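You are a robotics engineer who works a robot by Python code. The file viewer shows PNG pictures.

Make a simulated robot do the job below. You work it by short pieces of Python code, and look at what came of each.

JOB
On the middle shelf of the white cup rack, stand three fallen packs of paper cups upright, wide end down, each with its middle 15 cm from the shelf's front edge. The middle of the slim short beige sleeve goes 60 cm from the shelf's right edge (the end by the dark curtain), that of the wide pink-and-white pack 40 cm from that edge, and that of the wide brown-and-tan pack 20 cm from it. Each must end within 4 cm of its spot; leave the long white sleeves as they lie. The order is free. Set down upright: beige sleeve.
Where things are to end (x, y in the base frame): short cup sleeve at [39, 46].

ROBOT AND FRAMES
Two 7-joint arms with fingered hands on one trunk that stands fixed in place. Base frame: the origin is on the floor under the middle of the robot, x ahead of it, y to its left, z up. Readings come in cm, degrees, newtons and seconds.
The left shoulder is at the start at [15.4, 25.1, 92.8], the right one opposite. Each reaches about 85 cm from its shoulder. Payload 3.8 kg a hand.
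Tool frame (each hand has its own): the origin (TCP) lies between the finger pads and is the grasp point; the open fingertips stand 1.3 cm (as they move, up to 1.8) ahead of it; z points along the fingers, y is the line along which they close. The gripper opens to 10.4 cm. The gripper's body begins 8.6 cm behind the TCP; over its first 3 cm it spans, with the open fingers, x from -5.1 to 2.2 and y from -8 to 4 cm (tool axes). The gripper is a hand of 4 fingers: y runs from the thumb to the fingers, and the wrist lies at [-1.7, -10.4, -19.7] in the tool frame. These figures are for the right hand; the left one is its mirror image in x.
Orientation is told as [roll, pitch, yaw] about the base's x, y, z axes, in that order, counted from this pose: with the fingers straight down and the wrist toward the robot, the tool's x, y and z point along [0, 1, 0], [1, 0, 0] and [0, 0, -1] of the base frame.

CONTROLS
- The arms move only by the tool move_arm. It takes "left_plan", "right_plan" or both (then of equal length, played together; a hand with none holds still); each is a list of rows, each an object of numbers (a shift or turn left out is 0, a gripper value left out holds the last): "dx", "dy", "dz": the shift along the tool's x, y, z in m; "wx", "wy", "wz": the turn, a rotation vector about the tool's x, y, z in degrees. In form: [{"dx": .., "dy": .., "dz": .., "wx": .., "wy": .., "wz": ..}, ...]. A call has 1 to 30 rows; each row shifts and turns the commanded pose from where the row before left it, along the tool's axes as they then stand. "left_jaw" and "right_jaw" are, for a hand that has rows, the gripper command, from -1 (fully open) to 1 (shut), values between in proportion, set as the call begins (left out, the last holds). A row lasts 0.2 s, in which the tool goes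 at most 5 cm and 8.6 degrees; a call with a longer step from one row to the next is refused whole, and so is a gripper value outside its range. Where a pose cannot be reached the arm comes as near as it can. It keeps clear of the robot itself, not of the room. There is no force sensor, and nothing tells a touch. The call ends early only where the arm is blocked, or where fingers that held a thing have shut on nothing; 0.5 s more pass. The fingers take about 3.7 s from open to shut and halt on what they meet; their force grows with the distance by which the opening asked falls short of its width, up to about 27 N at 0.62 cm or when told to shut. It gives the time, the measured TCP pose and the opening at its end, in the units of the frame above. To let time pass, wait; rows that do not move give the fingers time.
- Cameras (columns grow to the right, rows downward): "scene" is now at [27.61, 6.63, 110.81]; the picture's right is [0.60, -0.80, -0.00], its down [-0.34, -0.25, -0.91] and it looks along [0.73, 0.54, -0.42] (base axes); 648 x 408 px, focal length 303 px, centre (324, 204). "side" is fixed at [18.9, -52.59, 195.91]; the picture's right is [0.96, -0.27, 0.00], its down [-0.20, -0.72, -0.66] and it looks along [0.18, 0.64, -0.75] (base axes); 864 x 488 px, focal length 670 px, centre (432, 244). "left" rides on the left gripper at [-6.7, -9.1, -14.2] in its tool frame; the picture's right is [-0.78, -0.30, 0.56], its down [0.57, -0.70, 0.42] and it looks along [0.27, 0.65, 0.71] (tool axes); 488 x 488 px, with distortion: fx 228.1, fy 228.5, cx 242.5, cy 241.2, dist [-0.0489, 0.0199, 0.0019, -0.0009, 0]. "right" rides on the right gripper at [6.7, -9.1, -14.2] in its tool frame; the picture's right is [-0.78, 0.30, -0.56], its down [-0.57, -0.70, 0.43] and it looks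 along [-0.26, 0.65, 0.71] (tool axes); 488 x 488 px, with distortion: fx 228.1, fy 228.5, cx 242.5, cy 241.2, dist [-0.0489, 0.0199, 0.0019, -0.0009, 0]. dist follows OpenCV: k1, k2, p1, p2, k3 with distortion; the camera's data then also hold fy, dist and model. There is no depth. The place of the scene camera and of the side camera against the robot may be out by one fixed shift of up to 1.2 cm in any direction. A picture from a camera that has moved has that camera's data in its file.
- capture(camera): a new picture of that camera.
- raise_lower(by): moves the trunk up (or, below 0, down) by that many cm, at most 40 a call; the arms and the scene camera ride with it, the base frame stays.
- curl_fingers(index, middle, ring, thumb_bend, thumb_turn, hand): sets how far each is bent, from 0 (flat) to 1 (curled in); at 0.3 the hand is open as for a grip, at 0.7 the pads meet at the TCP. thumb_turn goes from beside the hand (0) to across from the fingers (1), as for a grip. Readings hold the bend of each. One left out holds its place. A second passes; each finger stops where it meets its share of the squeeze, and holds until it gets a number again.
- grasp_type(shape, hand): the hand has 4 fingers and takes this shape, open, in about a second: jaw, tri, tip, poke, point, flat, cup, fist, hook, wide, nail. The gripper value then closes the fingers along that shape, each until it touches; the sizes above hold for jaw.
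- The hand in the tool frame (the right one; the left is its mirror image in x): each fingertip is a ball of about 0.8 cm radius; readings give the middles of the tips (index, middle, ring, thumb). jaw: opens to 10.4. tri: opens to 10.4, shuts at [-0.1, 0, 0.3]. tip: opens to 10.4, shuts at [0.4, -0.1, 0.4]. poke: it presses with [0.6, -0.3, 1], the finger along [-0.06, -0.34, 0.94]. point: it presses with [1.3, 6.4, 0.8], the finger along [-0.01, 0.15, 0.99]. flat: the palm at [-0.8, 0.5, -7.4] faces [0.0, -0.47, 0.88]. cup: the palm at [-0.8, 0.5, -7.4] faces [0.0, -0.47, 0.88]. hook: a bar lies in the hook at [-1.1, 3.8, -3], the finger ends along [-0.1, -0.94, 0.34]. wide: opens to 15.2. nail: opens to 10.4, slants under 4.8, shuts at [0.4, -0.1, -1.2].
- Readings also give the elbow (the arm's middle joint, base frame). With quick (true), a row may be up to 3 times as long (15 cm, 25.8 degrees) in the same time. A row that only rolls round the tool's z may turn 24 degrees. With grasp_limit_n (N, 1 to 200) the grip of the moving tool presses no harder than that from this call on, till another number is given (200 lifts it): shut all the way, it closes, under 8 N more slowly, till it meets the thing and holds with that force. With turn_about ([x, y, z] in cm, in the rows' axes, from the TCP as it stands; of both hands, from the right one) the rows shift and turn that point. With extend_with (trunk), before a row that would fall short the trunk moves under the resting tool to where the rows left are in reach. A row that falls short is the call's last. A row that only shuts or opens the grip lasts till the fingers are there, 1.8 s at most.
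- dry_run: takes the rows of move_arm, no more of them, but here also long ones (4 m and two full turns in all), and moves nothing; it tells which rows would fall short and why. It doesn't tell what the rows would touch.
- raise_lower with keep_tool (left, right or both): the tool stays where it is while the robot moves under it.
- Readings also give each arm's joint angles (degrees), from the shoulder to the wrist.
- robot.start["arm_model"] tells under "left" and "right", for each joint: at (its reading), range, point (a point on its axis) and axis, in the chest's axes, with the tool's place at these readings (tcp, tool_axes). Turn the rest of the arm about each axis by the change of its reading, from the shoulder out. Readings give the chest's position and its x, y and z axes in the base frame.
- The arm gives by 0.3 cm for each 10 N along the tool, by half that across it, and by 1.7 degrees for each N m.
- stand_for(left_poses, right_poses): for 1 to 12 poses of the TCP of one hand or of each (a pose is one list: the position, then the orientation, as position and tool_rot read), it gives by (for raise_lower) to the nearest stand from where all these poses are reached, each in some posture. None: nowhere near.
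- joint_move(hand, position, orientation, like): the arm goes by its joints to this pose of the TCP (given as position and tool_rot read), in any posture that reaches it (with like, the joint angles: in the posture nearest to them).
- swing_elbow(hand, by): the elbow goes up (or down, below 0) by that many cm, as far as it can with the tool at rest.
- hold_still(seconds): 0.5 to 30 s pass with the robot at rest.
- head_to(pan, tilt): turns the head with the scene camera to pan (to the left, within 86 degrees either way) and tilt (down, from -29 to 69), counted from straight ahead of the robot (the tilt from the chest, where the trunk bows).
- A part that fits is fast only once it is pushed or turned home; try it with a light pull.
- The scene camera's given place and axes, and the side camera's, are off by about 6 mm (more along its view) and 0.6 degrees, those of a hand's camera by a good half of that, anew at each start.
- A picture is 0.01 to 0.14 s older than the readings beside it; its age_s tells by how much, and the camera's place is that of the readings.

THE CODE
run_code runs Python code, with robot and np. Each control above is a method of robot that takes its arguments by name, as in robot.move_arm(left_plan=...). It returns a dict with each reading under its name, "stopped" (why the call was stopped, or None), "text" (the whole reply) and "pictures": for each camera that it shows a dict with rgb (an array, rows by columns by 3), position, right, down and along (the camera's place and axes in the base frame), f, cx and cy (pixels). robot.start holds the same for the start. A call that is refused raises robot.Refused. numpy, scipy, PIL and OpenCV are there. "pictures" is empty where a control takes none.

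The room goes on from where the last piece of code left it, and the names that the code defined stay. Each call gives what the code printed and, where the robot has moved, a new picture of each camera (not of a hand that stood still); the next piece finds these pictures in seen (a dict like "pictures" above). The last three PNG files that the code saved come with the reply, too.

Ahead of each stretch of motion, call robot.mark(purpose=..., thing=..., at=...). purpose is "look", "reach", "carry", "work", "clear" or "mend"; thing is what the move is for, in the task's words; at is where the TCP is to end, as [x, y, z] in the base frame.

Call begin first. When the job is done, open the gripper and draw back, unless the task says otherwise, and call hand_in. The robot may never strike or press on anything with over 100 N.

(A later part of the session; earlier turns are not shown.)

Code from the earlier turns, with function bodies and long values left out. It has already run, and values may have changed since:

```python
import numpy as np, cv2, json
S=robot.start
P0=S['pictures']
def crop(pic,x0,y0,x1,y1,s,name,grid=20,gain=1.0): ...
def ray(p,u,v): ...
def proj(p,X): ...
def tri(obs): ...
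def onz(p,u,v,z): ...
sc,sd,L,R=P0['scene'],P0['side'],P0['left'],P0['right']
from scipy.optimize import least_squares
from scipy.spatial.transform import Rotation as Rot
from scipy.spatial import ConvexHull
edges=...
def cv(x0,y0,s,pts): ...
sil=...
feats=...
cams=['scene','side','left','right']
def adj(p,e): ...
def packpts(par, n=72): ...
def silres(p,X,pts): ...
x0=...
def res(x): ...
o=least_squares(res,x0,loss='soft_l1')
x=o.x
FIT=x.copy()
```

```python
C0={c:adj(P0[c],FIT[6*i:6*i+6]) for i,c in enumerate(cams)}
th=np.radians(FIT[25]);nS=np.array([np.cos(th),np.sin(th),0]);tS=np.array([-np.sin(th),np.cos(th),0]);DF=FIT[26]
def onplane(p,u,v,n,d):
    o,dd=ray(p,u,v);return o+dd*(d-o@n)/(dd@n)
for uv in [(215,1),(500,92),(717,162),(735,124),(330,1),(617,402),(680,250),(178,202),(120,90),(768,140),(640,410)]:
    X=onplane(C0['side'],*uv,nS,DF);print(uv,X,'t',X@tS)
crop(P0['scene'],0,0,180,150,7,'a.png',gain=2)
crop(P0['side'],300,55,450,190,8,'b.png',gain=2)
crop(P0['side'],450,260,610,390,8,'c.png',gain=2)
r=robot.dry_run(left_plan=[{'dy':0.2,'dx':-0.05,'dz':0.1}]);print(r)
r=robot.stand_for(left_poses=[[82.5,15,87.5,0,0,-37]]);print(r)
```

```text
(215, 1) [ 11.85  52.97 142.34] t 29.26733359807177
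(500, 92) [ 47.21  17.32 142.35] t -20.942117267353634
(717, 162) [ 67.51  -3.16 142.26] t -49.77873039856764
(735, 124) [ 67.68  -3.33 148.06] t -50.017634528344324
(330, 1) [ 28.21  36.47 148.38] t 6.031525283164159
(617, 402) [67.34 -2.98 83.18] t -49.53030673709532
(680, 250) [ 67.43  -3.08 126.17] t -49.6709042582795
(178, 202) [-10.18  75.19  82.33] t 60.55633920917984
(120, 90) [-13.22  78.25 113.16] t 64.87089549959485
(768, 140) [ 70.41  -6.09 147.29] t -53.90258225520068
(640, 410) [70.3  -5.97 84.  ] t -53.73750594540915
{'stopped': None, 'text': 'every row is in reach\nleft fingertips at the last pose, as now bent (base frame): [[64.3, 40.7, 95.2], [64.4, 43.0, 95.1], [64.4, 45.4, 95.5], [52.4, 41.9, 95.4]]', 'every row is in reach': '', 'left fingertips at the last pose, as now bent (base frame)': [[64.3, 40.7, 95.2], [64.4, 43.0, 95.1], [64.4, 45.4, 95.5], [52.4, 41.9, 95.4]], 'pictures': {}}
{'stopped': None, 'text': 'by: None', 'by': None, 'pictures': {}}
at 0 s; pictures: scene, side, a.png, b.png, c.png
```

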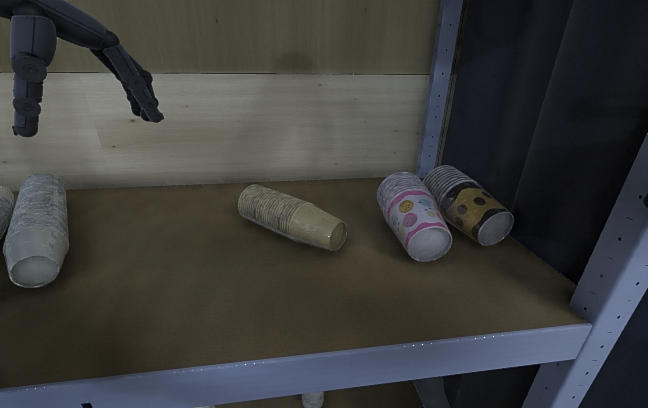

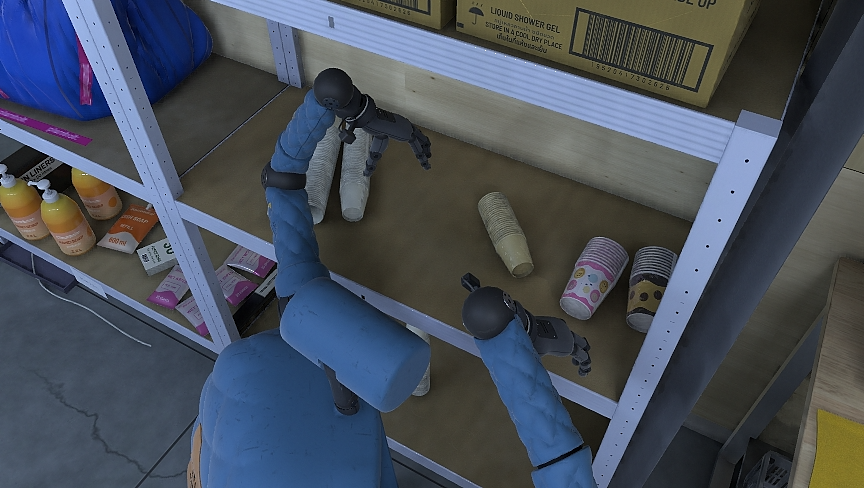

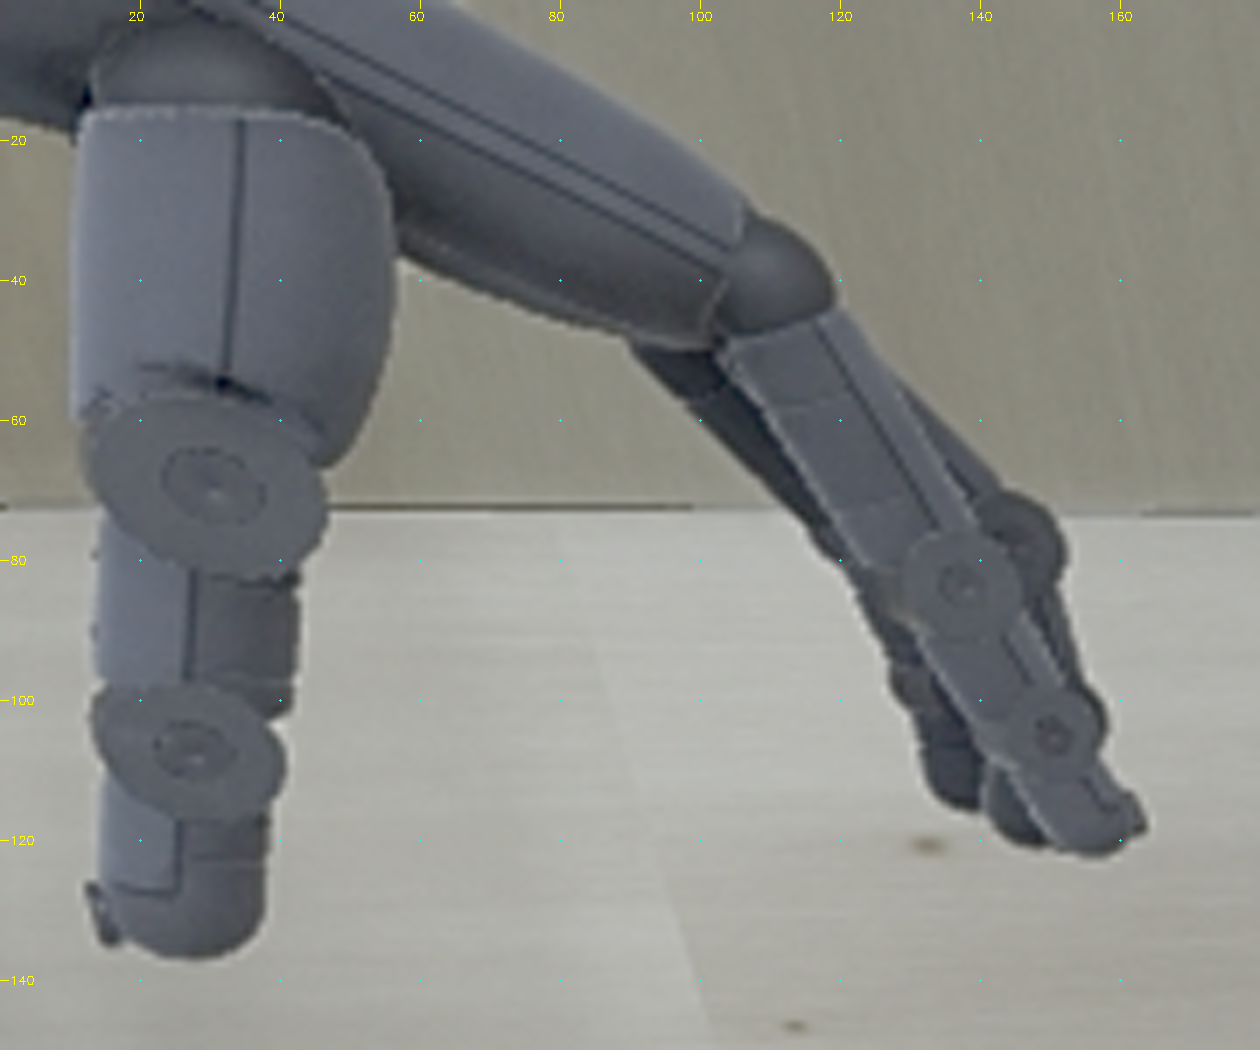

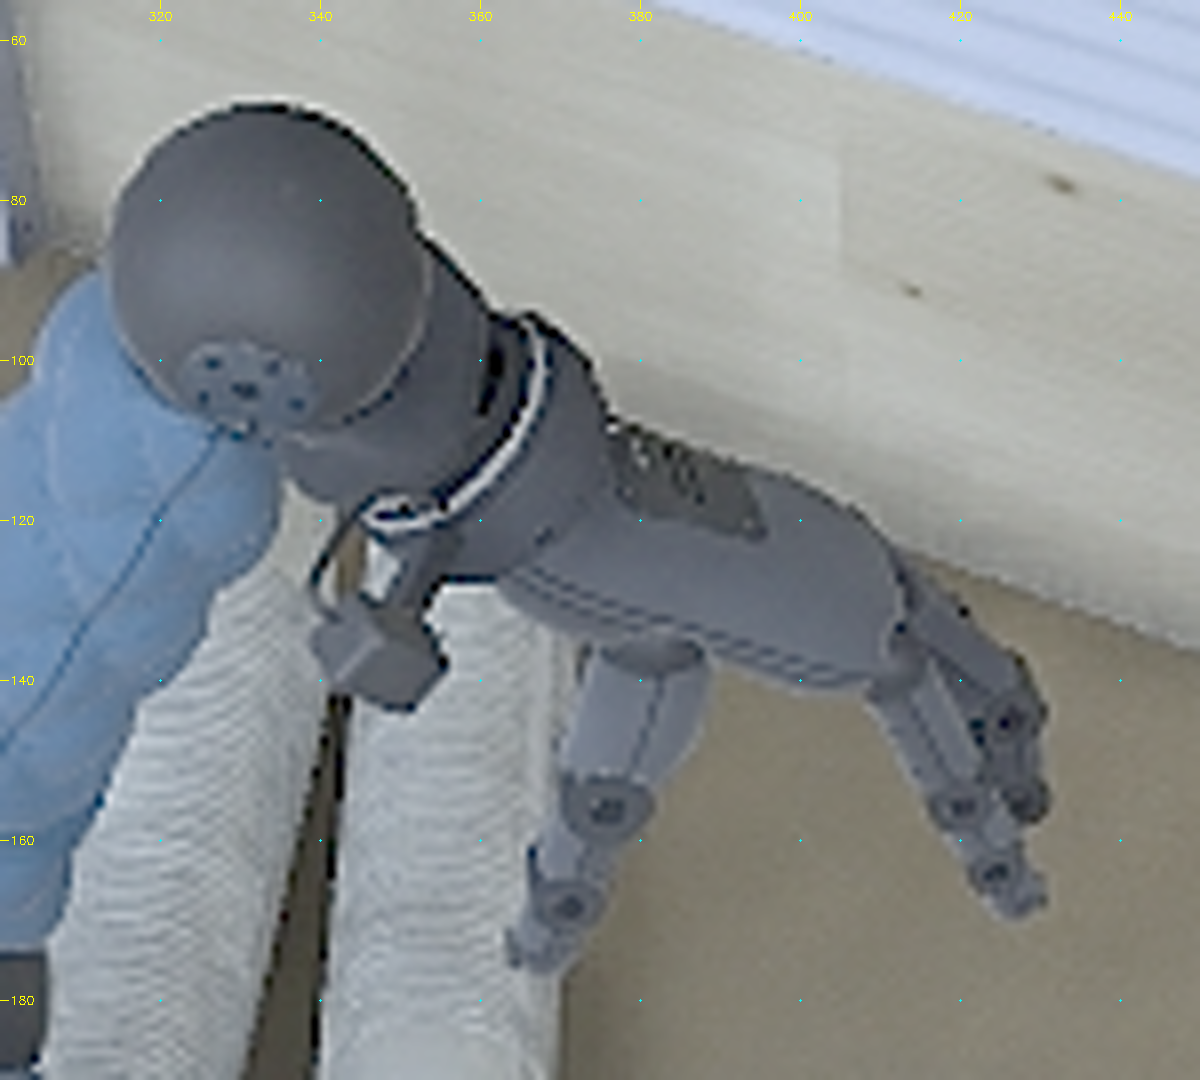

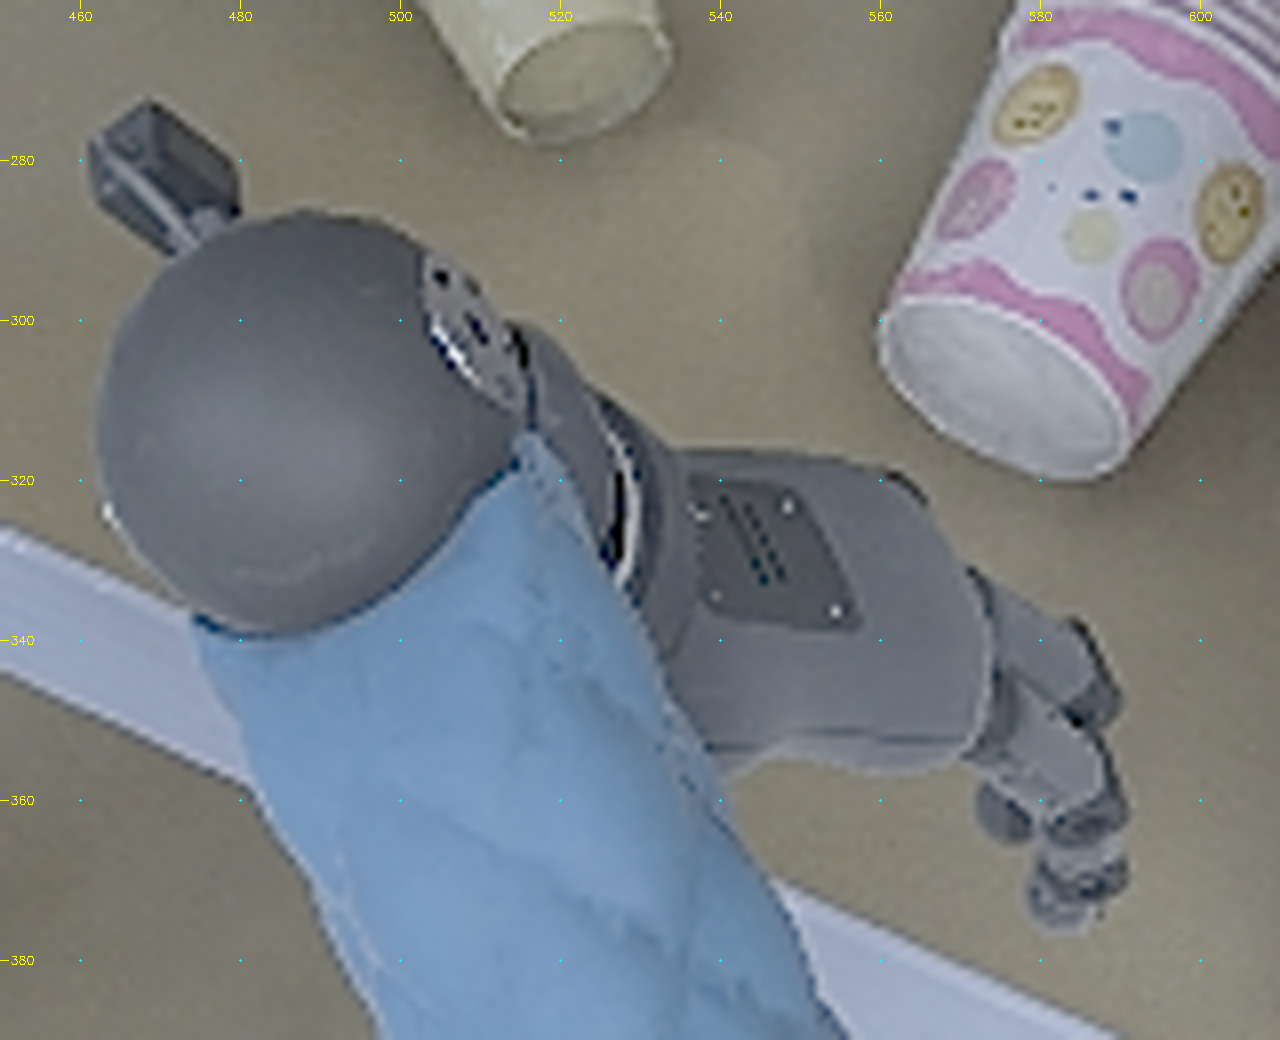

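```python
R0=np.array([[0,1,0],[1,0,0],[0,0,-1.]]).T
def rpy2R(r): return Rot.from_euler('xyz',r,degrees=True).as_matrix()@R0
def R2rpy(Rm): return Rot.from_matrix(Rm@R0.T).as_euler('xyz',degrees=True)
pL=np.array(S['left_position']);RL=rpy2R(S['left_tool_rot'])
J={'th_base':((215,90),(650,645)),'th_mcp':((213,487),(607,810)),'th_ip':((195,750),(570,905)),'th_tip':((180,890),(545,945)),
'i_mcp':((770,275),(897,665)),'i_pip':((960,585),(957,805)),'i_dip':((1053,735),(995,872)),'i_tip':((1080,810),(1015,893)),'m_pip':((1015,545),(1010,720))}
for k,(a,b) in J.items():
    X,e=tri([(C0['scene'],a[0]/7,a[1]/7),(C0['side'],300+b[0]/8,55+b[1]/8)]);print(k,(X-pL)@RL,e)
for a in [(400,258),(550,315),(700,350),(395,200),(380,370),(330,465),(300,650),(265,880),(850,570),(960,750),(1030,830),(600,110),(830,290)]:
    X=onplane(C0['scene'],a[0]/7,a[1]/7,RL[:,0],pL@RL[:,0]-0.5);print(a,(X-pL)@RL)
AM=S['arm_model']
def fk(h,q,full=False):
    m=AM[h];Rm=np.eye(3);t=np.zeros(3);pts=[];axs=[]
    for i in range(7):
        a=np.array(m['axis'][i]);a=a/np.linalg.norm(a);p=np.array(m['point'][i])
        pts.append(Rm@p+t);axs.append(Rm@a)
        Ri=Rot.from_rotvec(a*np.radians(q[i]-m['at'][i])).as_matrix()
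        t=t+Rm@(p-Ri@p);Rm=Rm@Ri
    T=Rm@np.array(m['tcp'])+t;A=Rm@np.array(m['tool_axes']).T
    return (T,A,np.array(pts),np.array(axs)) if full else (T,A)
CH=(np.array(S['chest position']),np.array(S['chest axes']).T)
T,A,pts,axs=fk('left',S['left_joint angles'],True);print(CH[0]+CH[1]@T,(CH[0]+pts@CH[1].T))
import time
# probe: wrist-reach envelope
def pose_for_wrist(W,Rm): return list(np.array(W)-Rm@np.array([1.7,-10.4,-19.7]))+list(R2rpy(Rm))
Rm=rpy2R([0,-53,0])
t0=time.time()
for z in (70,85,100,115,130,150):
    out=[]
    for xx in (60,64,68,72,76,80,84):
        out.append(robot.stand_for(left_poses=[[float(v) for v in pose_for_wrist([xx,25,z],Rm)]])['by'])
    print(z,out,round(time.time()-t0))
```

```text
th_base [-0.95 -2.87 -9.74] [0.02, 0.02]
th_mcp [-1.16 -4.3  -5.16] [0.04, 0.04]
th_ip [-0.67 -5.36 -1.94] [0.05, 0.05]
th_tip [ 0.11 -5.95 -0.08] [0.03, 0.03]
i_mcp [-1.15  2.99 -8.  ] [0.09, 0.09]
i_pip [-1.65  4.34 -3.66] [0.01, 0.01]
i_dip [-1.65  5.28 -1.27] [0.02, 0.02]
i_tip [-0.97  5.86  0.12] [0.12, 0.12]
m_pip [ 0.54  6.31 -4.15] [0.0, 0.0]
(400, 258) [-0.5  -1.39 -7.99]
(550, 315) [-0.5   0.15 -7.37]
(700, 350) [-0.5   1.93 -6.99]
(395, 200) [-0.5  -1.25 -8.69]
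(380, 370) [-0.5  -2.02 -6.61]
(330, 465) [-0.5  -2.91 -5.42]
(300, 650) [-0.5  -3.92 -3.11]
(265, 880) [-0.5  -5.18 -0.18]
(850, 570) [-0.5   3.21 -3.89]
(960, 750) [-0.5   4.21 -1.03]
(1030, 830) [-0.5   5.03  0.39]
(600, 110) [ -0.5    1.48 -10.02]
(830, 290) [-0.5   3.93 -7.89]
[ 37.92  46.91 105.74] [[ 15.33  18.24  92.8 ]
 [ 15.33  25.14  92.8 ]
 [ 14.98  34.74  93.93]
 [ 15.36  56.87  99.25]
 [ 19.37  56.08 108.35]
 [ 27.39  48.59 125.35]
 [ 30.71  48.58 120.97]]
70 [0.0, 0.0, 0.0, None, None, None, None] 1
85 [0.0, 0.0, 0.0, 0.0, None, None, None] 2
100 [0.0, 0.0, 0.0, 0.0, None, None, None] 2
115 [0.0, 0.0, 0.0, None, None, None, None] 3
130 [20.0, 20.0, None, None, None, None, None] 4
150 [50.0, None, None, None, None, None, None] 5
at 0 s; pictures: scene, side
```

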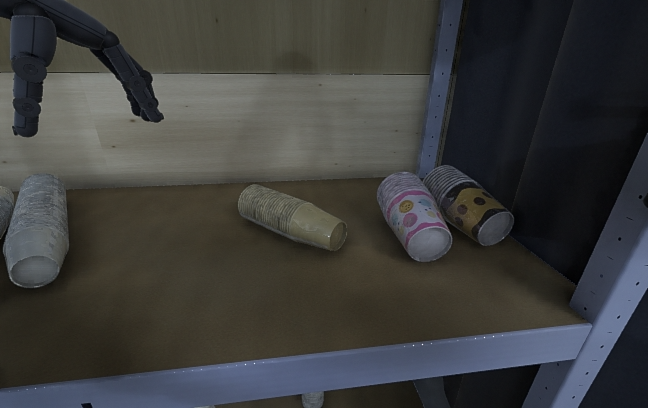

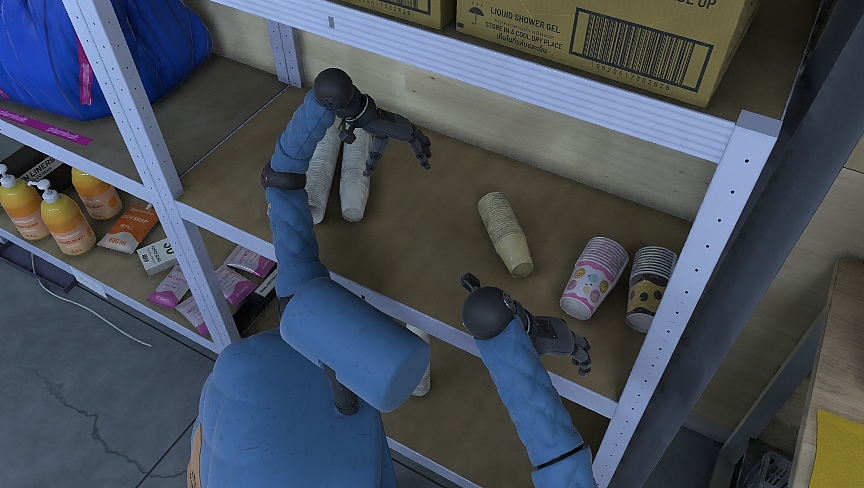

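```python
ZS=83.0
print('white1 near',tri([(C0['scene'],35,271),(C0['side'],353,214),(C0['left'],298,429)]))
print('white1 far',onz(C0['left'],108,437,87),'white2 near',onz(C0['side'],314,216,87))
def unit(v): v=np.array(v,float);return v/np.linalg.norm(v)
def rv(a,deg): return Rot.from_rotvec(unit(a)*np.radians(deg)).as_matrix()
def rod(a,t):
    K=np.array([[0,-a[2],a[1]],[a[2],0,-a[0]],[-a[1],a[0],0]]);return np.eye(3)+np.sin(t)*K+(1-np.cos(t))*K@K
AMn={h:dict(ax=[unit(a) for a in AM[h]['axis']],pt=np.array(AM[h]['point']),at=np.array(AM[h]['at']),tcp=np.array(AM[h]['tcp']),A=Rot.from_matrix(np.array(AM[h]['tool_axes']).T).as_matrix(),rg=np.array(AM[h]['range'])) for h in AM}
def FK(h,q,ch=None):
    ch=ch or CH;m=AMn[h];Rm=ch[1].copy();t=ch[0].copy();pts=[];axs=[]
    for i in range(7):
        a=m['ax'][i];p=m['pt'][i];pts.append(Rm@p+t);axs.append(Rm@a)
        Ri=rod(a,np.radians(q[i]-m['at'][i]));t=t+Rm@(p-Ri@p);Rm=Rm@Ri
    return Rm@m['tcp']+t,Rm@m['A'],np.array(pts),np.array(axs)
def IK(h,q,p,Rm,it=25):
    q=np.array(q,float);rg=AMn[h]['rg']
    for k in range(it):
        T,A,pts,axs=FK(h,q)
        e=np.r_[(p-T)/30,Rot.from_matrix(Rm@A.T).as_rotvec()]
        if np.linalg.norm(e)<1e-3:break
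        Jm=np.vstack([np.cross(axs,T-pts).T/30,axs.T]);free=np.ones(7,bool)
        for _ in range(3):
            Jf=Jm*free;dq=np.degrees(Jf.T@np.linalg.solve(Jf@Jf.T+1e-3*np.eye(6),e))
            bad=((q>=rg[:,1])&(dq>0))|((q<=rg[:,0])&(dq<0))
            if not bad.any():break
            free&=~bad
        dq*=min(1,15/np.abs(dq).max());q=np.clip(q+dq,rg[:,0],rg[:,1])
    return q,np.linalg.norm(e)
PK={k:FIT[29+9*j:38+9*j].copy() for j,k in enumerate(['beige','pink','brown'])}
def paxis(par):
    yaw,pit=np.radians(par[3:5]);return np.array([np.cos(yaw)*np.cos(pit),np.sin(yaw)*np.cos(pit),np.sin(pit)])
def grasp(par,s,gam,beta,off=0):
    a=paxis(par);w=-a;y=unit(np.cross(w,[0,0,1]));up=np.cross(y,w)
    Rb=rv(w,-beta);y=Rb@y;up=Rb@up   # beta>0: finger side raised
    g=np.radians(gam);z=w*np.cos(g)-up*np.sin(g)
    return par[:3]+s*a+off*up,np.stack([np.cross(y,z),y,z],1)
def place(spot,s,gam,psi,off=0):
    # psi: azimuth of tool y
    y=np.array([np.cos(np.radians(psi)),np.sin(np.radians(psi)),0]);w=np.array([0,0,-1.]);up=np.cross(y,w)
    g=np.radians(gam);z=w*np.cos(g)-up*np.sin(g)
    return np.array([spot[0],spot[1],ZS+s])+off*up,np.stack([np.cross(y,z),y,z],1)
def wrist(h,p,Rm): return p+Rm@np.array([1.7 if h=='left' else -1.7,-10.4,-19.7])
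SH={'left':np.array([15.4,25.1,92.8]),'right':np.array([15.4,-25.0,92.8])}
b0=np.array([39,46.4,0]);SPOT={'beige':b0,'pink':b0-20*tS,'brown':b0-40*tS};print(SPOT)
def lin(p0,Ra,p1,Rb,dp=4,da=7):
    r=Rot.from_matrix(Ra.T@Rb).as_rotvec();n=int(max(1,np.ceil(np.linalg.norm(p1-p0)/dp),np.ceil(np.degrees(np.linalg.norm(r))/da)))
    return [(p0+(p1-p0)*i/n,Ra@Rot.from_rotvec(r*i/n).as_matrix()) for i in range(1,n+1)]
def sim(h,q,path):
    Q=[];E=[];er=0
    for p,Rm in path:
        q,e=IK(h,q,p,Rm);er=max(er,e);Q.append(q);E.append(FK(h,q)[2][3])
    return np.array(Q),np.array(E),er
for k in('pink','brown'):
  for gam in (35,45,55):
    for beta in (0,15,30):
        p,Rm=grasp(PK[k],11,gam,beta);W=wrist('right',p,Rm)
        print(k,gam,beta,p,W,'d',round(np.linalg.norm(W-SH['right']),1),'n,t',round(W@nS,1),round(W@tS,1))
```

```text
white1 near (array([29.17, 55.27, 86.6 ]), [0.04, 0.11, 0.14])
white1 far [38.65 93.59 87.  ] white2 near [20.61 56.71 87.  ]
{'beige': array([39. , 46.4,  0. ]), 'pink': array([53.08, 32.2 ,  0.  ]), 'brown': array([67.16, 18.  ,  0.  ])}
pink 35 0 [71.03 20.28 86.91] [50.54 15.98 94.69] d 54.0 n,t 47.1 -24.2
pink 35 15 [71.03 20.28 86.91] [49.34 17.88 91.68] d 54.7 n,t 47.6 -22.0
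pink 35 30 [71.03 20.28 86.91] [48.76 19.17 88.21] d 55.5 n,t 48.1 -20.7
pink 45 0 [71.03 20.28 86.91] [51.75 17.07 97.73] d 55.8 n,t 48.8 -24.3
pink 45 15 [71.03 20.28 86.91] [50.08 19.51 94.63] d 56.5 n,t 49.3 -21.4
pink 45 30 [71.03 20.28 86.91] [49.07 21.33 90.87] d 57.3 n,t 49.9 -19.4
pink 55 0 [71.03 20.28 86.91] [ 53.35  18.48 100.44] d 58.2 n,t 50.9 -24.4
pink 55 15 [71.03 20.28 86.91] [51.26 21.41 97.25] d 58.8 n,t 51.5 -20.9
pink 55 30 [71.03 20.28 86.91] [49.89 23.68 93.26] d 59.7 n,t 52.1 -18.3
brown 35 0 [81.72 13.86 86.92] [62.54  5.6  94.86] d 56.2 n,t 48.4 -40.1
brown 35 15 [81.72 13.86 86.92] [60.97  7.2  91.85] d 55.8 n,t 48.4 -37.8
brown 35 30 [81.72 13.86 86.92] [60.12  8.32 88.37] d 55.9 n,t 48.5 -36.4
brown 45 0 [81.72 13.86 86.92] [63.53  6.93 97.88] d 58.0 n,t 50.0 -39.8
brown 45 15 [81.72 13.86 86.92] [61.38  8.97 94.78] d 57.2 n,t 49.9 -36.9
brown 45 30 [81.72 13.86 86.92] [60.01 10.52 91.02] d 57.1 n,t 50.0 -34.8
brown 55 0 [81.72 13.86 86.92] [ 64.82   8.65 100.57] d 60.3 n,t 52.1 -39.5
brown 55 15 [81.72 13.86 86.92] [62.18 11.08 97.39] d 59.2 n,t 51.9 -35.9
brown 55 30 [81.72 13.86 86.92] [60.35 13.   93.39] d 58.9 n,t 52.0 -33.3
at 0 s; pictures: none, as the robot has not moved
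```

```python
pR=np.array(S['right_position']);RR=rpy2R(S['right_tool_rot']);qL=np.array(S['left_joint angles']);qR=np.array(S['right_joint angles'])
def thru(wps):
    out=[]
    for a,b in zip(wps[:-1],wps[1:]): out+=lin(*a,*b)
    return out
Z=np.array([0,0,1.])
for gam in (45,60):
  for beta in (0,):
    g=grasp(PK['beige'],12,gam,beta);pre=(g[0]-8*g[1][:,2],g[1])
    Q,E,er=sim('left',qL,thru([(pL,RL),pre,g]));print('G',gam,beta,g[0],wrist('left',*g),Q[-1],E[-1],round(er,3))
    for psi in (0,20,40,60,80,100,120):
        f=place(SPOT['beige'],12,gam,psi)
        Q2,E2,er=sim('left',Q[-1],thru([g,(g[0]+8*Z,g[1]),(f[0]+4*Z,f[1]),f]))
        print('   ',psi,'W',wrist('left',*f),'q',Q2[-1].round(),'E',E2[-1],'minEz',E2[:,2].min().round(1),'turn',round(np.degrees(Rot.from_matrix(g[1].T@f[1]).magnitude())),round(er,3))
q=qR
for k in('pink','brown'):
  for gam in (40,50):
    g=grasp(PK[k],11,gam,10);pre=(g[0]-10*g[1][:,2],g[1])
    Q,E,er=sim('right',qR,thru([(pR,RR),pre,g]));print('G',k,gam,g[0],wrist('right',*g),Q[-1],E[-1],round(er,3))
    for psi in (-30,0,30,60,80,100,120):
        f=place(SPOT[k],11,gam,psi)
        Q2,E2,er=sim('right',Q[-1],thru([g,(g[0]+8*Z-3*nS,g[1]),(f[0]+4*Z,f[1]),f]));W=wrist('right',*f)
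        print('   ',psi,'W',W,round(np.linalg.norm(W-SH['right']),1),'q',Q2[-1].round(),'E',E2[-1],'minEz',E2[:,2].min().round(1),'turn',round(np.degrees(Rot.from_matrix(g[1].T@f[1]).magnitude())),round(er,3))
```

```text
G 45 0 [60.72 37.95 86.49] [ 50.19  25.18 101.49] [-11.35 138.83  34.63 120.71  64.94 -79.19  54.28] [ 31.    45.11 112.9 ] 0.0
    0 W [ 28.6   61.53 107.73] q [  31.   62.   61.  108.  111. -115.   39.] E [18.94 54.75 80.21] minEz 80.2 turn 91 0.0
    20 W [ 24.05  57.06 107.73] q [  28.   59.   70.  120.  101. -114.   54.] E [17.99 54.1  78.57] minEz 78.6 turn 92 0.0
    40 W [ 21.31  51.31 107.73] q [  23.   58.   76.  132.   91. -115.   71.] E [16.44 54.09 78.35] minEz 78.3 turn 97 0.001
    60 W [ 20.7   44.96 107.73] q [   7.   62.   86.  143.   83. -113.   91.] E [12.6  55.09 80.8 ] minEz 80.8 turn 105 0.0
    80 W [ 22.29  38.79 107.73] q [110. 120. -40. 144.  85. -92. 117.] E [ 1.06 54.09 95.37] minEz 95.4 turn 115 0.094
    100 W [ 25.9   33.53 107.73] q [  73.  113.   -7.  144.   84. -109.  147.] E [  7.34  54.85 102.87] minEz 102.6 turn 127 0.128
    120 W [ 31.1   29.83 107.73] q [ 48. 147.  -2. 144.  97. -89. 172.] E [  5.89  42.77 118.26] minEz 111.3 turn 139 0.08
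G 60 0 [60.72 37.95 86.49] [ 50.24  29.5  104.31] [ -6.83 131.39  33.74 118.25  72.66 -70.13  50.73] [ 28.06  48.24 111.57] 0.0
    0 W [ 28.6   64.31 103.38] q [  28.   56.   64.  105.  117. -111.   44.] E [18.59 53.41 77.35] minEz 77.4 turn 91 0.0
    20 W [ 23.1   59.67 103.38] q [  33.   50.   71.  118.  102. -114.   59.] E [20.14 51.57 74.72] minEz 74.7 turn 92 0.0
    40 W [ 19.52  53.44 103.38] q [  32.   47.   77.  133.   91. -115.   72.] E [19.66 50.83 73.58] minEz 73.6 turn 97 0.001
    60 W [ 18.29  46.35 103.38] q [  26.   50.   80.  144.   79. -114.   87.] E [17.27 51.64 74.29] minEz 74.3 turn 105 0.029
    80 W [ 19.56  39.27 103.38] q [  -2.   63.   92.  144.   74. -108.  107.] E [10.46 55.16 81.69] minEz 81.7 turn 115 0.182
    100 W [ 23.17  33.05 103.38] q [ 77. 126. -18. 144.  79. -89. 151.] E [  1.7   51.68 105.37] minEz 96.3 turn 127 0.259
    120 W [ 28.69  28.44 103.38] q [  51.  118.    6.  144.   78. -115.  172.] E [ 10.16  53.42 107.7 ] minEz 106.5 turn 139 0.234
G pink 40 [71.03 20.28 86.91] [50.07 18.   94.28] [ 119.2   -19.92  -96.81   65.65 -150.3    87.39  -24.22] [ 44.41 -11.22  96.56] 0.0
    -30 W [ 49.76  47.24 110.18] 81.9 q [145. -23. -89.  63. -86. 115. -87.] E [ 39.09  -9.65 108.58] minEz 98.2 turn 97 0.802
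    0 W [ 42.68  43.56 110.18] 75.8 q [ 147.  -23.  -83.   51. -101.  109.  -98.] E [ 38.38  -9.67 109.62] minEz 98.2 turn 102 0.903
    30 W [ 38.4   36.84 110.18] 68.2 q [ 155.  -23.  -97.   57.  -92.   87. -117.] E [ 36.    -9.67 112.47] minEz 98.2 turn 113 0.752
    60 W [ 38.04  28.87 110.18] 61.0 q [ 143.  -23.  -83.   62. -115.   79. -145.] E [ 39.49  -9.67 107.99] minEz 98.2 turn 129 0.465
    80 W [ 40.09  23.93 110.18] 57.5 q [ 154.  -23. -100.   66.  -92.   51. -163.] E [ 36.67  -9.69 111.75] minEz 98.2 turn 140 0.216
    100 W [ 43.7   19.98 110.18] 55.9 q [ 151.  -15.  -99.   73.  -98.   37. -172.] E [ 38.75 -13.61 112.06] minEz 98.2 turn 153 0.467
    120 W [ 48.44  17.51 110.18] 56.6 q [ 164.  -23. -124.   68. -164.  -26.  -97.] E [ 33.81 -10.12 114.85] minEz 98.2 turn 166 0.065
G pink 50 [71.03 20.28 86.91] [51.18 19.59 97.13] [ 117.97  -23.    -90.01   58.08 -147.61   90.46  -37.72] [43.66 -9.65 96.19] 0.01
    -30 W [ 51.07  49.52 107.97] 84.0 q [147. -23. -92.  70. -82. 115. -87.] E [ 38.39  -9.65 109.58] minEz 97.7 turn 97 0.89
    0 W [ 42.68  46.2  107.97] 77.7 q [ 145.  -23.  -84.   50. -100.  115.  -96.] E [ 38.89  -9.67 108.9 ] minEz 97.7 turn 102 1.058
    30 W [ 37.08  39.12 107.97] 69.4 q [ 146.  -23.  -83.   59. -113.  102. -120.] E [ 38.54  -9.67 109.4 ] minEz 97.7 turn 113 0.841
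    60 W [ 35.76  30.19 107.97] 60.7 q [ 142.  -23.  -84.   66. -121.   85. -144.] E [ 39.53  -9.67 107.91] minEz 97.7 turn 129 0.553
    80 W [ 37.49  24.39 107.97] 56.2 q [ 142.  -23.  -87.   69. -117.   67. -162.] E [ 39.69  -9.65 107.65] minEz 97.7 turn 140 0.256
    100 W [ 41.1   19.53 107.97] 53.6 q [ 160.  -23. -108.   76.  -94.   28. -172.] E [ 34.93  -9.78 113.62] minEz 97.7 turn 153 0.193
    120 W [ 46.16  16.19 107.97] 53.6 q [ 166.  -23. -123.   73. -164.  -14. -103.] E [ 33.29 -10.08 115.25] minEz 97.7 turn 166 0.011
G brown 40 [81.72 13.86 86.92] [61.67  7.47 94.44] [ 110.46   -6.28  -85.44   60.21 -158.96   62.8   -44.39] [ 47.07 -18.51  92.66] 0.0
    -30 W [ 63.84  33.03 110.18] 77.6 q [ 137.  -23.  -92.   40. -107.  110. -107.] E [ 41.08  -9.65 105.07] minEz 94.0 turn 96 0.576
    0 W [ 56.76  29.36 110.18] 70.5 q [ 139.  -23.  -98.   43. -106.  104. -126.] E [ 40.74  -9.68 105.79] minEz 94.0 turn 99 0.446
    30 W [ 52.48  22.63 110.18] 62.8 q [ 132.  -23.  -81.   48. -128.   92. -152.] E [ 41.88  -9.68 103.29] minEz 94.0 turn 108 0.207
    60 W [ 52.13  14.67 110.18] 56.8 q [ 146.  -17. -104.   60.  -96.   59. -168.] E [ 40.5  -12.92 109.22] minEz 94.0 turn 122 0.023
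    80 W [ 54.17   9.73 110.18] 54.9 q [ 155.   -7. -116.   74.  -88.   34. -172.] E [ 39.12 -18.68 113.85] minEz 94.0 turn 133 0.326
    100 W [ 57.78   5.78 110.18] 55.2 q [ 159.    3. -121.   85. -102.   14. -172.] E [ 38.33 -24.34 115.59] minEz 94.0 turn 145 0.676
    120 W [ 62.53   3.31 110.18] 57.7 q [ 155.  -14. -141.   55. -155.  -45. -116.] E [ 39.3  -15.42 112.36] minEz 94.0 turn 158 0.0
G brown 50 [81.72 13.86 86.92] [62.45  9.28 97.27] [ 114.99  -11.34  -87.02   51.37 -147.59   65.97  -55.09] [ 46.29 -15.73  95.04] 0.0
    -30 W [ 65.16  35.32 107.97] 79.6 q [ 132.  -23.  -84.   37. -120.  115. -112.] E [ 41.94  -9.67 103.11] minEz 96.5 turn 96 0.716
    0 W [ 56.76  31.99 107.97] 72.0 q [ 138.  -23.  -98.   46. -111.  110. -129.] E [ 41.09  -9.68 105.09] minEz 96.5 turn 99 0.534
    30 W [ 51.16  24.92 107.97] 63.3 q [ 133.  -23.  -88.   52. -128.   95. -153.] E [ 41.86  -9.65 103.28] minEz 96.5 turn 108 0.281
    60 W [ 49.84  15.99 107.97] 55.6 q [ 139.  -17.  -96.   64. -117.   69. -166.] E [ 42.02 -12.9  106.61] minEz 96.5 turn 122 0.001
    80 W [ 51.57  10.19 107.97] 52.7 q [ 158.  -13. -122.   76.  -90.   30. -172.] E [ 37.52 -15.5  114.4 ] minEz 96.5 turn 133 0.121
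    100 W [ 55.18   5.32 107.97] 52.3 q [ 166.  -15. -140.   77. -150.  -12. -109.] E [ 34.7  -14.67 116.62] minEz 96.5 turn 145 0.233
    120 W [ 60.24   1.99 107.97] 54.5 q [ 157.   -9. -137.   69. -149.  -30. -131.] E [ 38.97 -18.17 113.86] minEz 96.5 turn 158 0.0
at 0 s; pictures: none, as the robot has not moved
```

```python
def sp1(w,u,v):
    u=u-w*(w@u);v=v-w*(w@v);return np.arctan2(w@np.cross(u,v),u@v)
def sp2(w1,w2,u,v):
    c=w1@w2;al=(c*(w2@u)-w1@v)/(c*c-1);be=(c*(w1@v)-w2@u)/(c*c-1);cr=np.cross(w1,w2)
    g=max(0,(u@u-al*al-be*be-2*al*be*c)/(cr@cr))**.5
    return [(sp1(w1,zz,v),sp1(w2,u,zz)) for zz in (al*w1+be*w2+g*cr,al*w1+be*w2-g*cr)]
def dec3(ws,Rm):
    out=[]
    for t1,t2 in sp2(ws[0],ws[1],ws[2],Rm@ws[2]):
        R3=(rod(ws[0],t1)@rod(ws[1],t2)).T@Rm;out.append([t1,t2,sp1(ws[2],ws[1],R3@ws[1])])
    return np.degrees(out)
wrap=lambda a:(a+180)%360-180
for h in AMn:
    m=AMn[h];qs=np.arange(12,150,1.);m['q4s']=qs
    m['ds']=np.array([np.linalg.norm(m['pt'][3]+rod(m['ax'][3],np.radians(a-m['at'][3]))@(m['pt'][5]-m['pt'][3])-m['pt'][1]) for a in qs])
    m['wt']=m['A'].T@(m['pt'][5]-m['tcp']);print(h,m['wt'],m['ds'][[0,10,20,30]])
    m['tcp']=m['pt'][5]-m['A']@np.array([1.7 if h=='left' else -1.7,-10.9,-20.0]);m['wt']=m['A'].T@(m['pt'][5]-m['tcp'])
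print(FK('left',qL)[0]-pL,FK('right',qR)[0]-pR)
def aik(h,p,Rm,phi,ch=None):
    # phi: 0 elbow down, 90 outward, 180 up
    ch=ch or CH;m=AMn[h];W=ch[1].T@(p+Rm@m['wt']-ch[0]);Sh=m['pt'][1];d=np.linalg.norm(W-Sh)
    if d>m['ds'][0] or d<m['ds'][-1]:return []
    q4=np.interp(-d,-m['ds'],m['q4s']);R4=rod(m['ax'][3],np.radians(q4-m['at'][3]))
    w0=unit(m['pt'][3]+R4@(m['pt'][5]-m['pt'][3])-Sh);e0=m['pt'][3]-Sh;e0=unit(e0-w0*(w0@e0))
    w1=unit(W-Sh);dn=ch[1].T@(-Z);dn=unit(dn-w1*(w1@dn));ou=np.cross(w1,dn)*(1 if h=='left' else -1)
    e1=dn*np.cos(np.radians(phi))+ou*np.sin(np.radians(phi))
    Rs=np.stack([w1,e1,np.cross(w1,e1)],1)@np.stack([w0,e0,np.cross(w0,e0)],1).T
    Rw=(Rs@R4).T@(ch[1].T@Rm@m['A'].T);out=[]
    for a in dec3(m['ax'][:3],Rs):
        a=wrap(a+m['at'][:3])
        if (a<m['rg'][:3,0]).any() or (a>m['rg'][:3,1]).any():continue
        for b in dec3(m['ax'][4:],Rw):
            q=np.r_[a,q4,wrap(b+m['at'][4:])]
            if (q>=m['rg'][:,0]).all() and (q<=m['rg'][:,1]).all():out.append(q)
    return out
def boxd(X,lo,hi):
    Y=np.stack([X@nS,X@tS,X[:,2]],1);d=np.maximum(np.array(lo)-Y,Y-np.array(hi))
    return np.linalg.norm(np.maximum(d,0),axis=1)+np.minimum(d.max(1),0)
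BOX={'shelf':([45.2,-55,78],[99,170,83]),'post':([44.7,-55,0],[49.2,-49.4,150]),'lpost':([44.7,60,0],[49.2,70,150]),'beam':([45,-55,142],[99,170,149]),'back':([98,-55,0],[110,170,150]),'curtain':([44,-70,0],[110,-56,200])}
def packd(X,o,a,Rr,r,Ln,Lc):
    s=(X-o)@a;rad=np.linalg.norm(X-o-np.outer(s,a),axis=1)-np.interp(s,[0,Lc,Ln],[Rr,Rr,r]);ax=np.maximum(-s,s-Ln)
    return np.hypot(np.maximum(rad,0),np.maximum(ax,0))+np.minimum(np.maximum(rad,ax),0)
def lying(k): return (PK[k][:3],paxis(PK[k]),*PK[k][5:])
def standing(k): return (SPOT[k]+ZS*Z,Z,*PK[k][5:])
WH={'w1':(np.array([38.6,93,87.]),unit([-9.4,-38,0]),4.2,3,39,30),'w2':(np.array([30,94,87.]),unit([-9.4,-38,0]),4.2,3,39,30)}
def clear(X,rad,objs):
    d={k:(boxd(X,*b)-rad).min() for k,b in BOX.items()}
    for k,ob in {**WH,**objs}.items(): d[k]=(packd(X,*ob)-rad).min()
    k=min(d,key=d.get);return round(float(d[k]),1),k
def armpts(h,q,ch=None):
    T,A,pts,axs=FK(h,q,ch)
    return np.vstack([np.linspace(pts[1],pts[3],12),np.linspace(pts[3],pts[5],12)]),np.r_[np.full(12,5.5),np.linspace(5,3.8,12)]
def scan(h,p,Rm,objs,ch=None):
    s=''
    for phi in range(-60,181,15):
        qs=aik(h,p,Rm,phi,ch)
        if not qs:s+='   .  ';continue
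        c=clear(*armpts(h,qs[0],ch),objs)[0];s+='%3d%-3s'%(c,''.join('+' if q[5]>0 else '-' for q in qs))
    return s
print(' '*22+''.join('%4d  '%p for p in range(-60,181,15)))
OB={'beige':{'pink':lying('pink'),'brown':lying('brown')},'pink':{'beige':standing('beige'),'brown':lying('brown')},'brown':{'beige':standing('beige'),'pink':standing('pink')}}
for h,k,psis in(('left','beige',(-40,-20,0,20,40,60)),('right','pink',(60,80,100,120,140,160)),('right','brown',(40,60,80,100,120,140)),('left','pink',(-40,0,40,80,120))):
    for gam in (30,45,60):
        for beta in (0,20):
            print('%-22s'%f'{h} {k} G {gam} {beta}'+scan(h,*grasp(PK[k],11.5,gam,beta),OB[k]))
        for psi in psis:
            print('%-22s'%f'       P {psi}'+scan(h,*place(SPOT[k],11.5,gam,psi),OB[k]))
```

```text
.     .     .     .     .     .     .     .     .     .     .     .     .     .     .     .     .  
       P 140             .     .     .     .     .     .     .     .     .     .     .     .     .     .     .     .     .  
       P 160             .     .     .     .     .     .     .     .     .     .     .     .     .     .     .     .     .  
right pink G 45 0        .     .     .     .     .     .     .     .    8-    9-+  10-+  11-+  11-+  11-+    .     .     .  
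right pink G 45 20       .     .     .     .     .     .     .     .     .     .     .     .     .     .     .     .     .  
       P 60              .     .     .     .     .     .     .     .     .     .     .     .     .     .     .     .     .  
       P 80              .     .     .     .     .     .     .     .     .     .     .     .     .     .     .     .     .  
       P 100             .     .     .     .     .     .     .     .     .     .     .   20-+  21-+  21-+    .     .     .  
       P 120             .     .     .     .     .     .     .     .     .   16-+  17-+  17-+  18-+  19-+  21+     .     .  
       P 140             .     .     .     .     .     .     .     .     .   14-+  14-+  14-+  15-+  16+     .     .     .  
       P 160             .     .     .     .     .     .     .     .     .     .     .     .     .     .     .     .     .  
right pink G 60 0        .     .     .     .     .     .     .     .     .     .     .     .     .     .     .     .     .  
right pink G 60 20       .     .     .     .     .     .     .     .     .     .     .     .     .     .     .     .     .  
       P 60              .     .     .     .     .     .     .     .     .     .     .     .     .     .     .     .     .  
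       P 80              .     .     .     .     .     .     .     .     .     .     .     .     .     .     .     .     .  
       P 100             .     .     .     .     .     .     .     .     .     .   18-+  19-   19-   19-+    .     .     .  
       P 120             .     .     .     .     .     .     .     .   15-+  16-+  17-+  17-+  19-+  19-+  19-   19-+    .  
       P 140             .     .     .     .     .     .     .   13-+  14-+  13-+  13-+  14-+  15-+  16+   17-+  18-+    .  
       P 160             .     .     .     .     .     .     .     .   11-+  11-+  11-+  11-+  11+   12-+  13-+    .     .  
right brown G 30 0       .     .     .     .     .    4-    4-    5-    4-    4-    4-+   4-+   4-+   5+    5-+    .     .  
right brown G 30 20      .     .     .     .     .    0-+   1-+   1-+   1-    2-    2-    2-    2-+   2+    2-+    .     .  
       P 40              .     .     .     .     .     .     .     .     .     .     .     .     .     .     .     .     .  
       P 60              .     .     .     .     .     .     .     .   13-   13-   13-   13-   14-   14-   15-     .     .  
       P 80              .     .     .     .     .     .     .   10-+  10-+   9-+   9-+  10-+  10-+  10-+  11-+  11+     .  
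       P 100             .     .     .     .     .     .    6-+   6-+   6-+   6-+   6-+   6-+   6-+   6-+   6+    7+     .  
       P 120             .     .     .     .     .     .    2-+   2-+   2-+   2-+   2-+   2-+   2-+   2+    2+     .     .  
       P 140             .     .     .     .     .     .     .     .     .     .     .     .     .     .     .     .     .  
right brown G 45 0       .     .     .     .     .     .    5-    5-    4-+   4-+   4-+   4-+   5-+   5-+   5-+    .     .  
right brown G 45 20      .     .     .     .     .     .    3-+   4-    5-    5-    6-+   6-+   6-+   6-+   6-+    .     .  
       P 40              .     .     .     .     .     .     .     .     .     .     .     .     .     .     .     .     .  
       P 60              .     .     .     .     .     .     .     .   13-   13-   13-   13-+  13-+  13-+  13-+    .     .  
       P 80              .     .     .     .     .     .     .   13-+  12-+  12-+  12-+  12-   13-   14-   14-   15-+    .  
       P 100             .     .     .     .     .     .    9-+   8-+   8-+   8-+   8-+   8-+   9-+   9-+   9-+   9+     .  
       P 120             .     .     .     .     .    3-+   3-+   3-+   3-+   3-+   3-+   3-+   3-+   3+    3+    3-+    .  
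       P 140             .     .     .     .     .    0-+   0-+   0-+   0-+   0-+   0-+   0-+   0+    0+    0-+    .     .  
right brown G 60 0       .     .     .     .     .     .     .    6-    6-+   6-+   6-+   6-+   6-+   6-+    .     .     .  
right brown G 60 20      .     .     .     .     .     .     .     .    8-    8-    9-+   9-+   9-+  10-+    .     .     .  
       P 40              .     .     .     .     .     .     .     .     .     .     .     .     .     .     .     .     .  
       P 60              .     .     .     .     .     .     .     .     .   10-   10-   10-+  10-+  10-+  10-+    .     .  
       P 80              .     .     .     .     .     .     .   14-   14-+  14-+  14-   14-   15-+  16-+  16-+  16-+    .  
       P 100             .     .     .     .     .     .   11-+  11-+  11-+  10-+  11-+  11-+  11-+  11-   12-+  12-+    .  
       P 120             .     .     .     .     .    5-+   5-+   5-+   5-+   5-+   5-+   5-+   5-+   5+    5-+   5-+    .  
       P 140             .     .     .     .     .   -1-+  -1-+  -1-+  -1-+  -1-+  -1-+  -1-+  -1+   -1-+  -1-+    .     .  
left pink G 30 0         .     .     .    0-+  -2-   -5-   -6-   -7-   -6-   -5-   -6-+-+ -5-+-+ -1-+-+  4-+    .     .     .  
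left pink G 30 20        .     .     .   -1-   -3-   -5-   -6-   -6-   -7-   -8-   -7-   -8--  -3--   2-     .     .     .  
       P -40             .     .     .     .     .     .   -5-+  -3-+  -2-   -1--   0-+-+  1-+   3+    4+     .     .     .  
       P 0               .     .     .     .     .     .   -6-+  -4-+  -3-+   0-+   1-+   2-+   3-+    .     .     .     .  
       P 40              .     .     .     .     .     .     .     .   -2-+   2-+-+  4-+   6-+   7-+   8-+    .     .     .  
       P 80              .     .     .     .     .     .     .     .     .     .     .    4-+-+  8-+  12-+    .     .     .  
       P 120             .     .     .     .     .     .     .     .     .     .     .     .     .     .     .     .     .  
left pink G 45 0         .     .     .   -1-+  -4-   -6-   -7-   -7-+  -3-+  -5-   -7-+-+ -6-+-+  0-+-+  5-+    .     .     .  
left pink G 45 20        .     .     .   -3-   -5-   -5-   -6-   -7-+  -6-   -7-+  -7-+-+ -6-+-+ -2-+-+  3-     .     .     .  
       P -40             .     .     .     .     .     .   -4-+  -3-+  -3-    0--   0-+-+  0+    0+    2+    3-+    .     .  
       P 0               .     .     .     .     .   -7-+  -7-+  -4-+  -6-+  -2-+  -1-+   0-+    .    0-+    .     .     .  
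       P 40              .     .     .     .     .     .   -7-+  -4-+  -5-+   1-+   4-+   4-+   4-+   4-+    .     .     .  
       P 80              .     .     .     .     .     .     .     .     .     .     .    4-+   8-+  12-+    .     .     .  
       P 120             .     .     .     .     .     .     .     .     .     .     .     .     .     .     .     .     .  
left pink G 60 0         .     .     .   -3-   -6-   -7-+  -7-+  -5-+  -3-   -6-   -7--  -4-+-+  0-+-+  6-+    .     .     .  
left pink G 60 20        .     .     .   -5-   -5-+  -6-+  -7-+  -7-+  -7-   -7-+  -7-+-+ -5-+-+ -1-+-+  3-+    .     .     .  
       P -40             .     .     .     .     .     .   -5-+  -3-+  -4-+  -1-    0--   0++   0+    0-+   0-+    .     .  
       P 0               .     .     .     .   -7-+  -7-+  -7-+  -6-+  -5-+  -2-+-+ -1-+    .   -2+   -2-+  -2-+    .     .  
       P 40              .     .     .     .     .     .     .     .     .     .     .     .     .     .     .     .     .  
       P 80              .     .     .     .     .     .     .     .     .     .     .     .     .     .     .     .     .  
       P 120             .     .     .     .    1-+    .     .     .     .     .     .     .     .     .     .     .     .
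at 0 s; pictures: none, as the robot has not moved
```

```python
print(FK('left',qL)[0]-pL,FK('right',qR)[0]-pR,AMn['left']['ds'][[0,10,20,30]])
print(' '*22+''.join('%4d  '%p for p in range(-60,181,15)))
for h,k,psis in(('left','beige',(-40,-20,0,20,40,60)),):
    for gam in (30,45,60):
        for beta in (0,):
            print('%-22s'%f'{h} {k} G {gam} {beta}'+scan(h,*grasp(PK[k],12,gam,beta),OB[k]))
        for psi in psis:
            print('%-22s'%f'       P {psi}'+scan(h,*place(SPOT[k],12,gam,psi),OB[k]))
h,k='right','pink'
for gam in (35,45,50,55):
    for beta in (-10,0,10):
        print('%-22s'%f'{h} {k} G {gam} {beta}'+scan(h,*grasp(PK[k],11,gam,beta),OB[k]))
```

```text
[-0.09 -0.11  0.08] [-0.17 -0.12  0.06] [62.28 61.99 61.23 60.01]
                       -60   -45   -30   -15     0    15    30    45    60    75    90   105   120   135   150   165   180  
left beige G 30 0        .     .     .   -2-+  -5-+  -6-+    .     .     .     .     .    8-+-+ 11-+-+ 11-+-+   .     .     .  
       P -40             .     .     .     .     .     .     .     .    0-+-+  5-+   9-+  13-+  13+   13+     .     .     .  
       P -20             .     .     .     .     .     .     .   -1-+   3--   8-   12-+  13-+  13+   13+     .     .     .  
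       P 0               .     .     .     .     .     .   -3-+   0-+-+  4-+-+ 10-+  13-   13-+  13+     .     .     .     .  
       P 20              .     .     .     .     .     .   -4-+   0-+-+  5-+-+ 12-+  13-+  13-+    .     .     .     .     .  
       P 40              .     .     .     .     .     .   -3-+   0-+-+  6-+-+ 13-+  13-+    .     .     .     .     .     .  
       P 60              .     .     .     .     .     .     .    1-+-+  6-+-+ 13-+  13-+    .     .     .     .     .     .  
left beige G 45 0        .     .     .   -4-+    .     .     .     .     .     .    4-+-+  9-+-+ 11-+-+ 13-+    .     .     .  
       P -40             .     .     .     .     .     .     .     .   -2-    2-+   7-+  10+   13+   13+   13-+    .     .  
       P -20             .     .     .     .     .     .   -6-+  -2-+   1--   5-    9-+  12+   13+   13+   13-+    .     .  
       P 0               .     .     .     .     .     .   -6-+  -2-+-+  2-+-+  8-+  11-   13+   13+   13+     .     .     .  
       P 20              .     .     .     .     .   -7-+  -6-+  -1-+-+  4-+-+ 10-+  12-+  13-     .     .     .     .     .  
       P 40              .     .     .     .     .   -6-+  -4-+-+  1-+-+  7-+-+ 12-+  13-+    .     .     .     .     .     .  
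       P 60              .     .     .     .     .     .   -4-+-+  1-+-+  8-+-+ 13-+    .     .     .     .     .     .     .  
left beige G 60 0        .     .   -3-+    .     .     .     .     .     .    0-+   4-+-+ 10-+-+ 12-+  13-+    .     .     .  
       P -40             .     .     .     .     .     .     .     .   -4-    0-    4+    8+    9+   10+   11-+  11-+    .  
       P -20             .     .     .     .     .     .   -6-+  -4-+  -1-+-+  2-    5+    8+    8+    8-+   8-+   8-+    .  
       P 0               .     .     .     .     .   -7-+  -7-+  -5-+-+  0-+-+  5-+-+  7-    8+    8+    8-+   8-+    .     .  
       P 20              .     .     .     .     .   -7-+  -5-+  -1-+-+  3-+-+  7-+-+  8-+    .    9+     .     .     .     .  
       P 40              .     .     .     .   -5-+  -5-+  -2-+-+  2-+-+  7-+-+  9-+-+ 10-+    .     .     .     .     .     .  
       P 60              .     .     .     .     .     .     .     .     .     .     .     .     .     .     .     .     .  
right pink G 35 -10      .     .     .     .     .     .     .    7-    7-    8-+   9-+   9-+   9+    9+     .     .     .  
right pink G 35 0        .     .     .     .     .     .     .    5-    6-    7-    7-+   8-+   8+    8+     .     .     .  
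right pink G 35 10       .     .     .     .     .     .     .     .    4-    5-    5-    6-+   6-+    .     .     .     .  
right pink G 45 -10      .     .     .     .     .     .     .     .    9-+  11-+  12-+  12-+  12-+  12-+    .     .     .  
right pink G 45 0        .     .     .     .     .     .     .     .    8-    9-+  10-+  11-+  11-+    .     .     .     .  
right pink G 45 10       .     .     .     .     .     .     .     .     .    7-    8-+   9-+    .     .     .     .     .  
right pink G 50 -10      .     .     .     .     .     .     .     .   10-+  12-+  13-+  13-+  14-+  14-+    .     .     .  
right pink G 50 0        .     .     .     .     .     .     .     .     .   10-+  11-+  12-+  12-+    .     .     .     .  
right pink G 50 10       .     .     .     .     .     .     .     .     .     .     .     .     .     .     .     .     .  
right pink G 55 -10      .     .     .     .     .     .     .     .     .   12-+  13-+  14-+  14-+    .     .     .     .  
right pink G 55 0        .     .     .     .     .     .     .     .     .     .     .     .     .     .     .     .     .  
right pink G 55 10       .     .     .     .     .     .     .     .     .     .     .     .     .     .     .     .     .
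at 0 s; pictures: none, as the robot has not moved
```

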